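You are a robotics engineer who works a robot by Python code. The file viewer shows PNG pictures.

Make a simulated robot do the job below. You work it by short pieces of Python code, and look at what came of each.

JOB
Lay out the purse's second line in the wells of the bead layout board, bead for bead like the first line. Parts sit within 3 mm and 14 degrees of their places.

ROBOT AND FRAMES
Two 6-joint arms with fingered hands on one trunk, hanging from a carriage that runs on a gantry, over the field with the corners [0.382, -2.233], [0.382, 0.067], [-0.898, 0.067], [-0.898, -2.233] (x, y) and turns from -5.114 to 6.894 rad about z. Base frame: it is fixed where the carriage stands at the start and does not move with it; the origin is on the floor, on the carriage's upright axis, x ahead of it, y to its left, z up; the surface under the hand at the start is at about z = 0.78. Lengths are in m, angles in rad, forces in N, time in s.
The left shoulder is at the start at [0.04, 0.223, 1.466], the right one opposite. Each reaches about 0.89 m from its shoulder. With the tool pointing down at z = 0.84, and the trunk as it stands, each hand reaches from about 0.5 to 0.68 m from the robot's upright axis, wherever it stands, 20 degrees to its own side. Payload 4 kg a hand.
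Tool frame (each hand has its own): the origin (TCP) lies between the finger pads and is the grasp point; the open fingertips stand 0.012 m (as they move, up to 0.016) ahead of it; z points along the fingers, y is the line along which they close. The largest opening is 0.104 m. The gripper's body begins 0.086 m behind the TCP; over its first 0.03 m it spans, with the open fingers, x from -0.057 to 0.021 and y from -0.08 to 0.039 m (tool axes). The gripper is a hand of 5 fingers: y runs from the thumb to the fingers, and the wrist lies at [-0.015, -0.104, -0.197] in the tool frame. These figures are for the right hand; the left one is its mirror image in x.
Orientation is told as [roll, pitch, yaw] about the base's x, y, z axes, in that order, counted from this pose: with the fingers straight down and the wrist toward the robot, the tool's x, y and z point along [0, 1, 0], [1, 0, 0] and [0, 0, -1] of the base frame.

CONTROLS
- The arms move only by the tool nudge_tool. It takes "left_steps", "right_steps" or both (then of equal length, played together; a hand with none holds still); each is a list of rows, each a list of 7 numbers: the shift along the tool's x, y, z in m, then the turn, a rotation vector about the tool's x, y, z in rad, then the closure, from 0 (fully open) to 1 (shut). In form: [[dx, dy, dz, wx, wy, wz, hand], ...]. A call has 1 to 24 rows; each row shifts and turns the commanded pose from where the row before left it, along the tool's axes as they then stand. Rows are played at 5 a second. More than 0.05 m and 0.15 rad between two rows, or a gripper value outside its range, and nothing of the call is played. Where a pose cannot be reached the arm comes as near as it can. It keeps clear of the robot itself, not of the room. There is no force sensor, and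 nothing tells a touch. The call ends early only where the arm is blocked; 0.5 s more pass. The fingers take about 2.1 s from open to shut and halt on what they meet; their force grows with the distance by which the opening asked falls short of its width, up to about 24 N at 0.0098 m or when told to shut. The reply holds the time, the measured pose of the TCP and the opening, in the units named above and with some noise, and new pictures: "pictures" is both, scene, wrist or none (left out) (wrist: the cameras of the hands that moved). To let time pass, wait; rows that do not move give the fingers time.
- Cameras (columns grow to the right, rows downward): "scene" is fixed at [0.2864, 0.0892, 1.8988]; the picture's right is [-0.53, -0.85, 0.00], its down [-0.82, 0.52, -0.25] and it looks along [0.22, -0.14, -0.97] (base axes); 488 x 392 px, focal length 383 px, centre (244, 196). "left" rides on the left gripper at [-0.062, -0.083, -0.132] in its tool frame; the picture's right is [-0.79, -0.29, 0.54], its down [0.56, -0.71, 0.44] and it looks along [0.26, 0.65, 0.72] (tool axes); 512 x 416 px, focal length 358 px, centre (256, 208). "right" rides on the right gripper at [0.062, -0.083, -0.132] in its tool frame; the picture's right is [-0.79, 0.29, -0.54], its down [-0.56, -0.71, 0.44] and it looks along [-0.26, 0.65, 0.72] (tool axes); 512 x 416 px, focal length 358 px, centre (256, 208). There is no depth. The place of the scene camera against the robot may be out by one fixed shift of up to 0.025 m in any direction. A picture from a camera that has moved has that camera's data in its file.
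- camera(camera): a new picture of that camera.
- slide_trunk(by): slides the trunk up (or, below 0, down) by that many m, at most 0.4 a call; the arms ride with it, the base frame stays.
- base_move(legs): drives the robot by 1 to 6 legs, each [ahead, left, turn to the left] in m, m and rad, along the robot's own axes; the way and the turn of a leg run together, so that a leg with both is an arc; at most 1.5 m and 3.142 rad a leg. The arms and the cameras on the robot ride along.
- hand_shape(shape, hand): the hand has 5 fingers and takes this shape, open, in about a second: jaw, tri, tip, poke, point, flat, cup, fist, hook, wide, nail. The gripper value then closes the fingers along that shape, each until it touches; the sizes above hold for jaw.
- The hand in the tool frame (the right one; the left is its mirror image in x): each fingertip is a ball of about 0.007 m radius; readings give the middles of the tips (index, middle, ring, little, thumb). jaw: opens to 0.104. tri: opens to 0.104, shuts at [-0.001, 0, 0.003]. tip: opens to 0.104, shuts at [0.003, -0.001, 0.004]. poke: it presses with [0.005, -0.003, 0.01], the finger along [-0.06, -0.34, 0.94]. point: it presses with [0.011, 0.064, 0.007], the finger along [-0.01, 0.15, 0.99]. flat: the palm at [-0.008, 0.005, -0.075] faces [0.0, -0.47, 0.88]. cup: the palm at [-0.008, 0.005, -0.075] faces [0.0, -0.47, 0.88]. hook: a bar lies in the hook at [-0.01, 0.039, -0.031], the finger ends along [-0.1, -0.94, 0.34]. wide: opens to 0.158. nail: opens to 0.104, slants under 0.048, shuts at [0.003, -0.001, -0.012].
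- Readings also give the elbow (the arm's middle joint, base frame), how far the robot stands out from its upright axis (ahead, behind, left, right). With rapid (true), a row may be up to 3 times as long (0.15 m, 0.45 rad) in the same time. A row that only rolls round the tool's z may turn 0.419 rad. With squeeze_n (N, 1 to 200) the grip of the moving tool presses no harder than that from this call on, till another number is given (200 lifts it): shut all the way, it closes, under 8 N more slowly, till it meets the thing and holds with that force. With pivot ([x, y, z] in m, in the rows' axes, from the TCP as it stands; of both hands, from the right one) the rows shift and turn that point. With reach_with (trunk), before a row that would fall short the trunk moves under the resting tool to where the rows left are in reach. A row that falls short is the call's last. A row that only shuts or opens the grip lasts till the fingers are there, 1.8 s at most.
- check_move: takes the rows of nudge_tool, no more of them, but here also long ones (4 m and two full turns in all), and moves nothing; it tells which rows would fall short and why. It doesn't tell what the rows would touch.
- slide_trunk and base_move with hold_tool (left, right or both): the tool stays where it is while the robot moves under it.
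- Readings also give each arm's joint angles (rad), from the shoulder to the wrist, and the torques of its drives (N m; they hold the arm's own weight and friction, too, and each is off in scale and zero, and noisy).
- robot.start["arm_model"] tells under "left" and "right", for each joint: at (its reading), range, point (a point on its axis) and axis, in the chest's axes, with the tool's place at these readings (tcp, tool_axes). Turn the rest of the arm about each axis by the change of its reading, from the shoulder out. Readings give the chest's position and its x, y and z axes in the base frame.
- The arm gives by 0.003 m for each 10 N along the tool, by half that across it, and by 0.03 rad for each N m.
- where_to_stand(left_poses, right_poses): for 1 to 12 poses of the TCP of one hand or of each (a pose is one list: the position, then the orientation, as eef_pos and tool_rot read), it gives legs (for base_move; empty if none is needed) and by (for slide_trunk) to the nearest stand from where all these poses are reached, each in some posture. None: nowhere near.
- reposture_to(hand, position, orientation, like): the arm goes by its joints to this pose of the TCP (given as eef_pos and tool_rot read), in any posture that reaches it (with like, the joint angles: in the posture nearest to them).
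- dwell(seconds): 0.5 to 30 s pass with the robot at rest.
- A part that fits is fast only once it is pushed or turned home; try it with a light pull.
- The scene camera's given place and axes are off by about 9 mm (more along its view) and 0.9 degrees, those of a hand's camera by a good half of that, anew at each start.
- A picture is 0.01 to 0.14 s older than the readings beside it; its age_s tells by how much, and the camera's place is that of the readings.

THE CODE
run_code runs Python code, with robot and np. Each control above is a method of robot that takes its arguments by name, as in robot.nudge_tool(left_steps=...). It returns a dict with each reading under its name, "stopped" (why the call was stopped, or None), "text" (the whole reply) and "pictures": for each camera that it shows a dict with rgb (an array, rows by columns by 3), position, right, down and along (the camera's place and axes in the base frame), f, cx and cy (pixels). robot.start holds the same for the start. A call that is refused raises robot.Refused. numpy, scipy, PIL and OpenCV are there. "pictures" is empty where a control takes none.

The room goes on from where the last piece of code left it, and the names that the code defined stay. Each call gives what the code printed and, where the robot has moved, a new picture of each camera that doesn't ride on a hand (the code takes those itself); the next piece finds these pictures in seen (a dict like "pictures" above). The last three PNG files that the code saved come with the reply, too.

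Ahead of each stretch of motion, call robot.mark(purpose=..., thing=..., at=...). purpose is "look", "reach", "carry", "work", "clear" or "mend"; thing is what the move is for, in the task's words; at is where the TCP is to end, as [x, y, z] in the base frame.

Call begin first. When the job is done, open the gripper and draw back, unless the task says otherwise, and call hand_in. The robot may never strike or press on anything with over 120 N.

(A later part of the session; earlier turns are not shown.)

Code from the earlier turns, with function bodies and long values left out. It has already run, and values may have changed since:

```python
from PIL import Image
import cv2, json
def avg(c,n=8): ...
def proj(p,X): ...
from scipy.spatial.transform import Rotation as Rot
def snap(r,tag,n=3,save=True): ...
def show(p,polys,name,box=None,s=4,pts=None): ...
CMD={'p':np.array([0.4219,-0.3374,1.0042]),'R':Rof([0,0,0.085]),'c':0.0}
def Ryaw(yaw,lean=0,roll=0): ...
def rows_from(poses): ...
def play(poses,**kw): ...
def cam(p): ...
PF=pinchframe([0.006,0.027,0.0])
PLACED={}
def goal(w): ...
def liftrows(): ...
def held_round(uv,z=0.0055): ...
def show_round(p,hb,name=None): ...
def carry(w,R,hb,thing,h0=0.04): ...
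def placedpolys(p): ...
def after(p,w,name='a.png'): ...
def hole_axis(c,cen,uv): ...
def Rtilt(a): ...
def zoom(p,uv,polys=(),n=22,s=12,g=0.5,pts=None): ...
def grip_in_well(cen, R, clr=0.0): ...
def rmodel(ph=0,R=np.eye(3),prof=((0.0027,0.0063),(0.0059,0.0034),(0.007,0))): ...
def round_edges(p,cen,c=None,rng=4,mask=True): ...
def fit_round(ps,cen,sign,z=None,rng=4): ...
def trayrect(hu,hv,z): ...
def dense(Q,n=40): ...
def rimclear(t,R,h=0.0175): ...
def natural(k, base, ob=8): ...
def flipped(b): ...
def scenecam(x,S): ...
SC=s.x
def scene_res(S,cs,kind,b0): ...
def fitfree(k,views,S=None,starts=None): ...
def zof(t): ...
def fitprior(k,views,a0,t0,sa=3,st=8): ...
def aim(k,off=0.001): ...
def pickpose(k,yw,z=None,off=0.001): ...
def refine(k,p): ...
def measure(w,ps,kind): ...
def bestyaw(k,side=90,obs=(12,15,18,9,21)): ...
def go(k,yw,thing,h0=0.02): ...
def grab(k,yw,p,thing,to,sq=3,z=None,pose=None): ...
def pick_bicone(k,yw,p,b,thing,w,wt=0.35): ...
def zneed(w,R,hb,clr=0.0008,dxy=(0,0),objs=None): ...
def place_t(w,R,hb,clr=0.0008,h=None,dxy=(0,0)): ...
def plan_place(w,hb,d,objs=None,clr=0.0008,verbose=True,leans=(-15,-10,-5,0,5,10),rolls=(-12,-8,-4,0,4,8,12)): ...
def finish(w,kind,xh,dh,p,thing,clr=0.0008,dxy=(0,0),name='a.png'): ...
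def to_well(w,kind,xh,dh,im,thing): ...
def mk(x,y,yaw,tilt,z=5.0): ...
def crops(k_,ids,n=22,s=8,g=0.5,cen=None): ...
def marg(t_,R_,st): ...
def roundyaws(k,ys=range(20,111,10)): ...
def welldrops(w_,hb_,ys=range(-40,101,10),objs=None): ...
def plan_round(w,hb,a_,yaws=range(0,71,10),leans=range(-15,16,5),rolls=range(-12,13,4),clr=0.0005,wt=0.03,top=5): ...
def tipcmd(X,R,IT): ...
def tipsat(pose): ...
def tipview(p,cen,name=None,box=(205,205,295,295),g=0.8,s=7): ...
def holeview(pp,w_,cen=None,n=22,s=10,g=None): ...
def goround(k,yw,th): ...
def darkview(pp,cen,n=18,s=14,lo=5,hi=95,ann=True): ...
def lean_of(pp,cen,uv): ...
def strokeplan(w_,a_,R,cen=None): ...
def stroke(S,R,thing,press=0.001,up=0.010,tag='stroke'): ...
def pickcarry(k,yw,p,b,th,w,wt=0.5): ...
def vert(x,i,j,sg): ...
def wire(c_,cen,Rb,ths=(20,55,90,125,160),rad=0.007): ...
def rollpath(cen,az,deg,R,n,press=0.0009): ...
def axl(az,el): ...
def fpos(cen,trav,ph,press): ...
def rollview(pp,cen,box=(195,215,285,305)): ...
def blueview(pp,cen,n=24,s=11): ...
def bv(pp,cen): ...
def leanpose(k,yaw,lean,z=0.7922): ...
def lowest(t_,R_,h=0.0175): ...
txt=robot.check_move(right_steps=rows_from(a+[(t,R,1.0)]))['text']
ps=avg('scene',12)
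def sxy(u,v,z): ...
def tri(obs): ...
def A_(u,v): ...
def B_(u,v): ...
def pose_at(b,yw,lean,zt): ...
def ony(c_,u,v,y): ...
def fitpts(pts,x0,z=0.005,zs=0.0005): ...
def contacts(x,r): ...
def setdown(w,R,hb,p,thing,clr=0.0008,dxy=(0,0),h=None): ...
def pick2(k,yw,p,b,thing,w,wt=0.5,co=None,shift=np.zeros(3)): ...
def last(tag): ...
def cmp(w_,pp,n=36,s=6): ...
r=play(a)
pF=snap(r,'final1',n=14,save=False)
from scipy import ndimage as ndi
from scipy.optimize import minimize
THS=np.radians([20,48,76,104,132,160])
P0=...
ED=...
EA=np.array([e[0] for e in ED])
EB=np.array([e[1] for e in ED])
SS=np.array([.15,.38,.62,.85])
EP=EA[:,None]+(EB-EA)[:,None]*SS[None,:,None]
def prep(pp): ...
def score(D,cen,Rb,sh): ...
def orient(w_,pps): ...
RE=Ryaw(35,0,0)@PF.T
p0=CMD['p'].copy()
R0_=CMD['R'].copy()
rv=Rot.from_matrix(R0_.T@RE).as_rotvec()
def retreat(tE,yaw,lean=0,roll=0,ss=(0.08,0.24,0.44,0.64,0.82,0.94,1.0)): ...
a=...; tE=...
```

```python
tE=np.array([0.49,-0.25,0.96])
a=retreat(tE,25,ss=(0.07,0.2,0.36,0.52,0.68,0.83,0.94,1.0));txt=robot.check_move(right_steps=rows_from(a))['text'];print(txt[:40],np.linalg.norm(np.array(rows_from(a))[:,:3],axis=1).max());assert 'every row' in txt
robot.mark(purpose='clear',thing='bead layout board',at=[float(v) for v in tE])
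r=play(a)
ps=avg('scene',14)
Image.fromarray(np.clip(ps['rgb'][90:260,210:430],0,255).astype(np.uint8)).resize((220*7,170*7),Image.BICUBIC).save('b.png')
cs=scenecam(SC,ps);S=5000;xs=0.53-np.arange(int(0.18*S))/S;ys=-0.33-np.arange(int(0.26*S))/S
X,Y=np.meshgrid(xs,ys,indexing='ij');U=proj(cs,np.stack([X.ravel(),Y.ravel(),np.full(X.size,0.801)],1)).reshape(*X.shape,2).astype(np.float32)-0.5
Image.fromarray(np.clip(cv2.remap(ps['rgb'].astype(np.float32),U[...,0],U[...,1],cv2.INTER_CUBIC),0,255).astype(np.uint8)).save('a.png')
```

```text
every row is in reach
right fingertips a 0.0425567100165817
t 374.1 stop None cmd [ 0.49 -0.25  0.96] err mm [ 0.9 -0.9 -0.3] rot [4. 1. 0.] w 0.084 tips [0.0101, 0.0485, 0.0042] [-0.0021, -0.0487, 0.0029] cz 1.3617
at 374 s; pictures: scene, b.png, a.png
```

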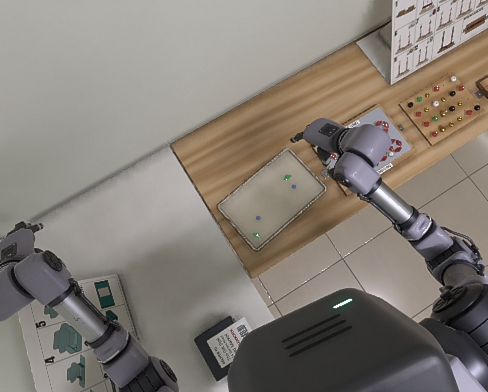

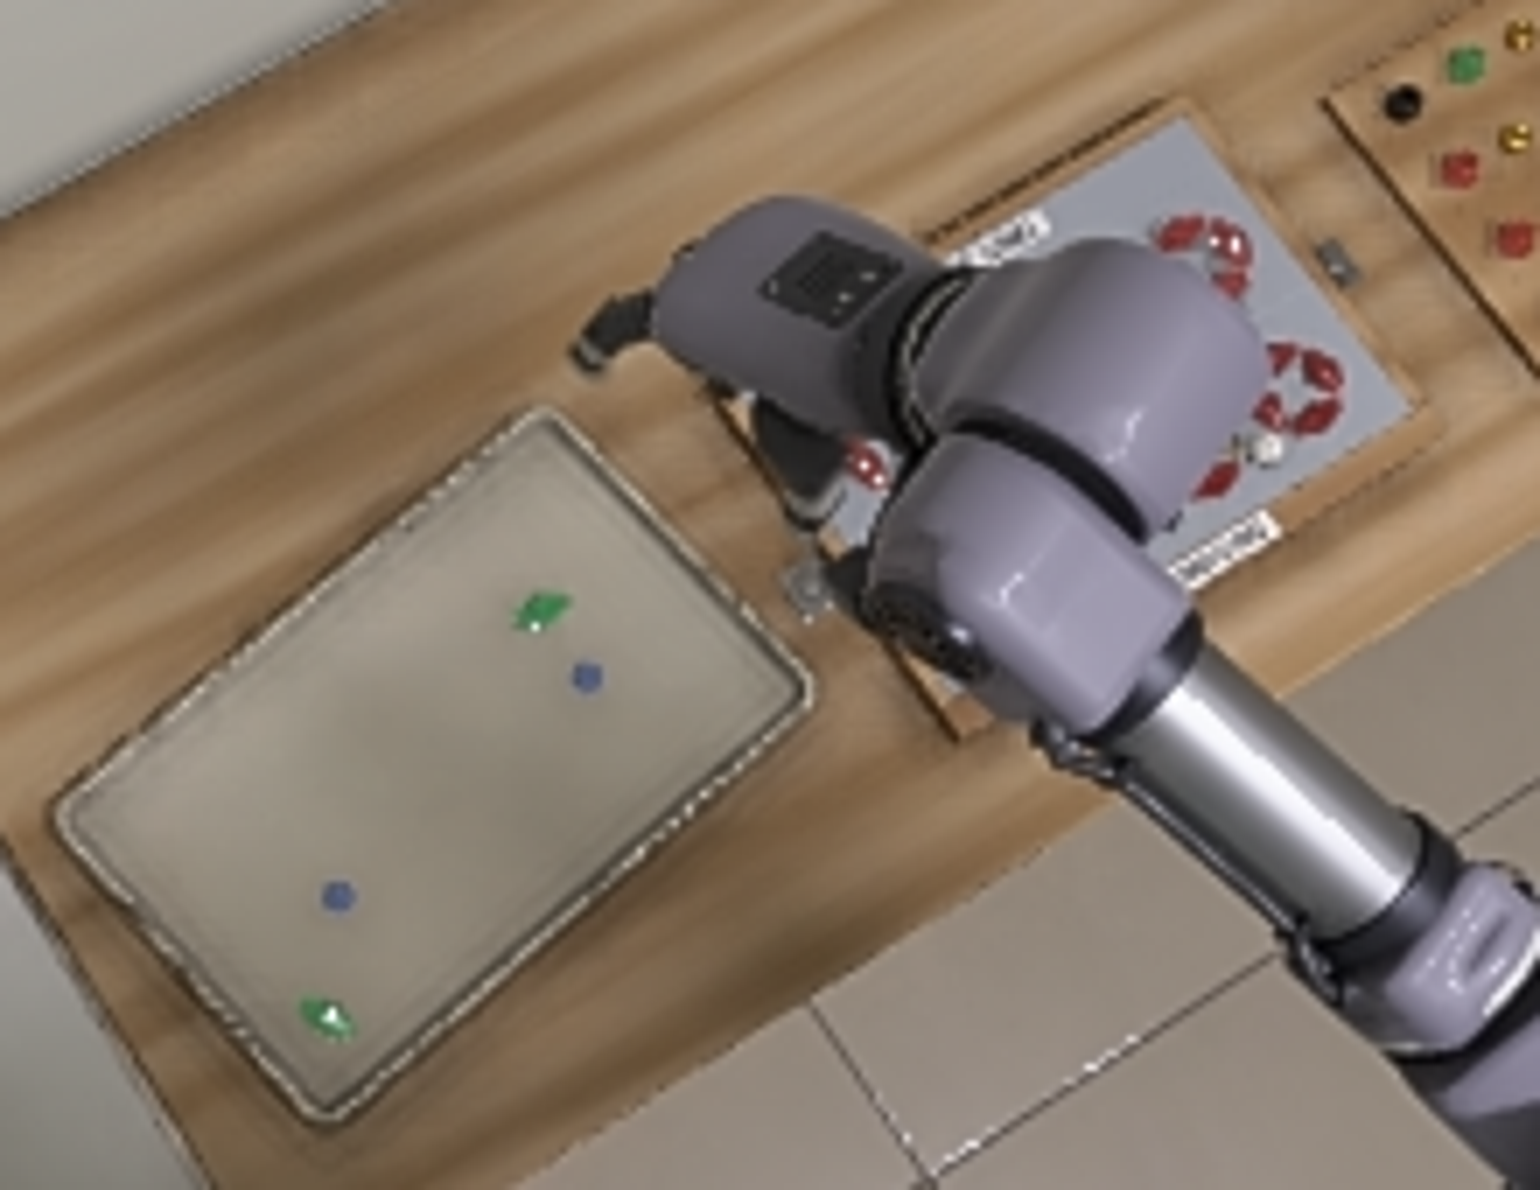

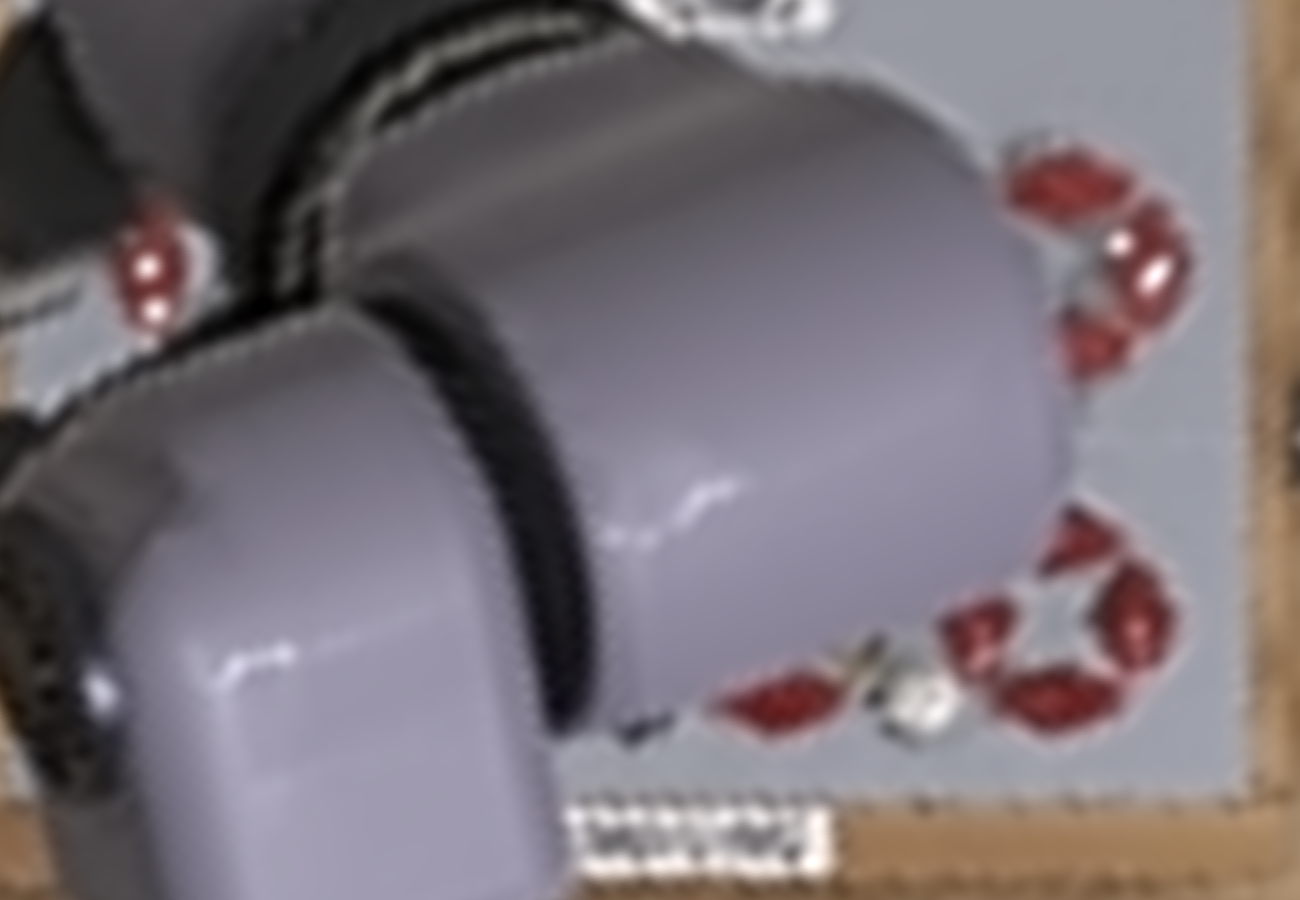

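```python
pE=avg('right',6)
Image.fromarray(np.hstack([np.clip(255*(pF['rgb']/255)**0.85,0,255),np.clip(pE['rgb'],0,255)]).astype(np.uint8)).resize((1843,749),Image.BICUBIC).save('b.png')
print(sorted(PLACED),len(PLACED))
```

```text
['C1', 'C2', 'C3', 'C4', 'C5', 'C6', 'C7', 'C8', 'F1', 'F2', 'F3', 'F4', 'N1', 'N2', 'N3', 'N4', 'f1', 'f2', 'f3', 'n1', 'n2', 'n3'] 22
at 375 s; pictures: b.png
```

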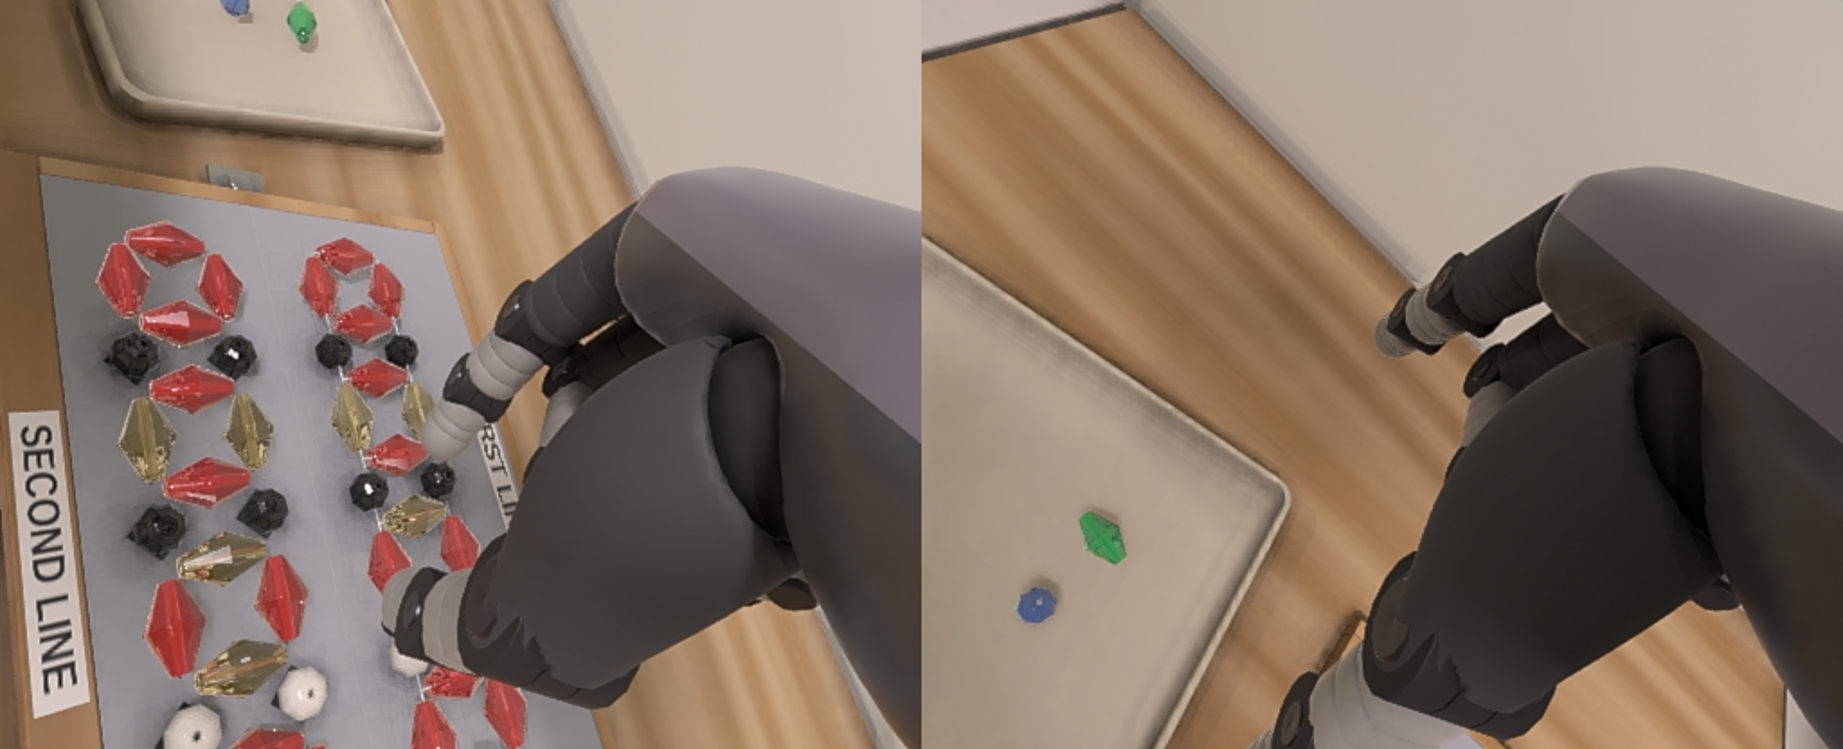

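Request:
hand_in()

```text
Handed in.
```

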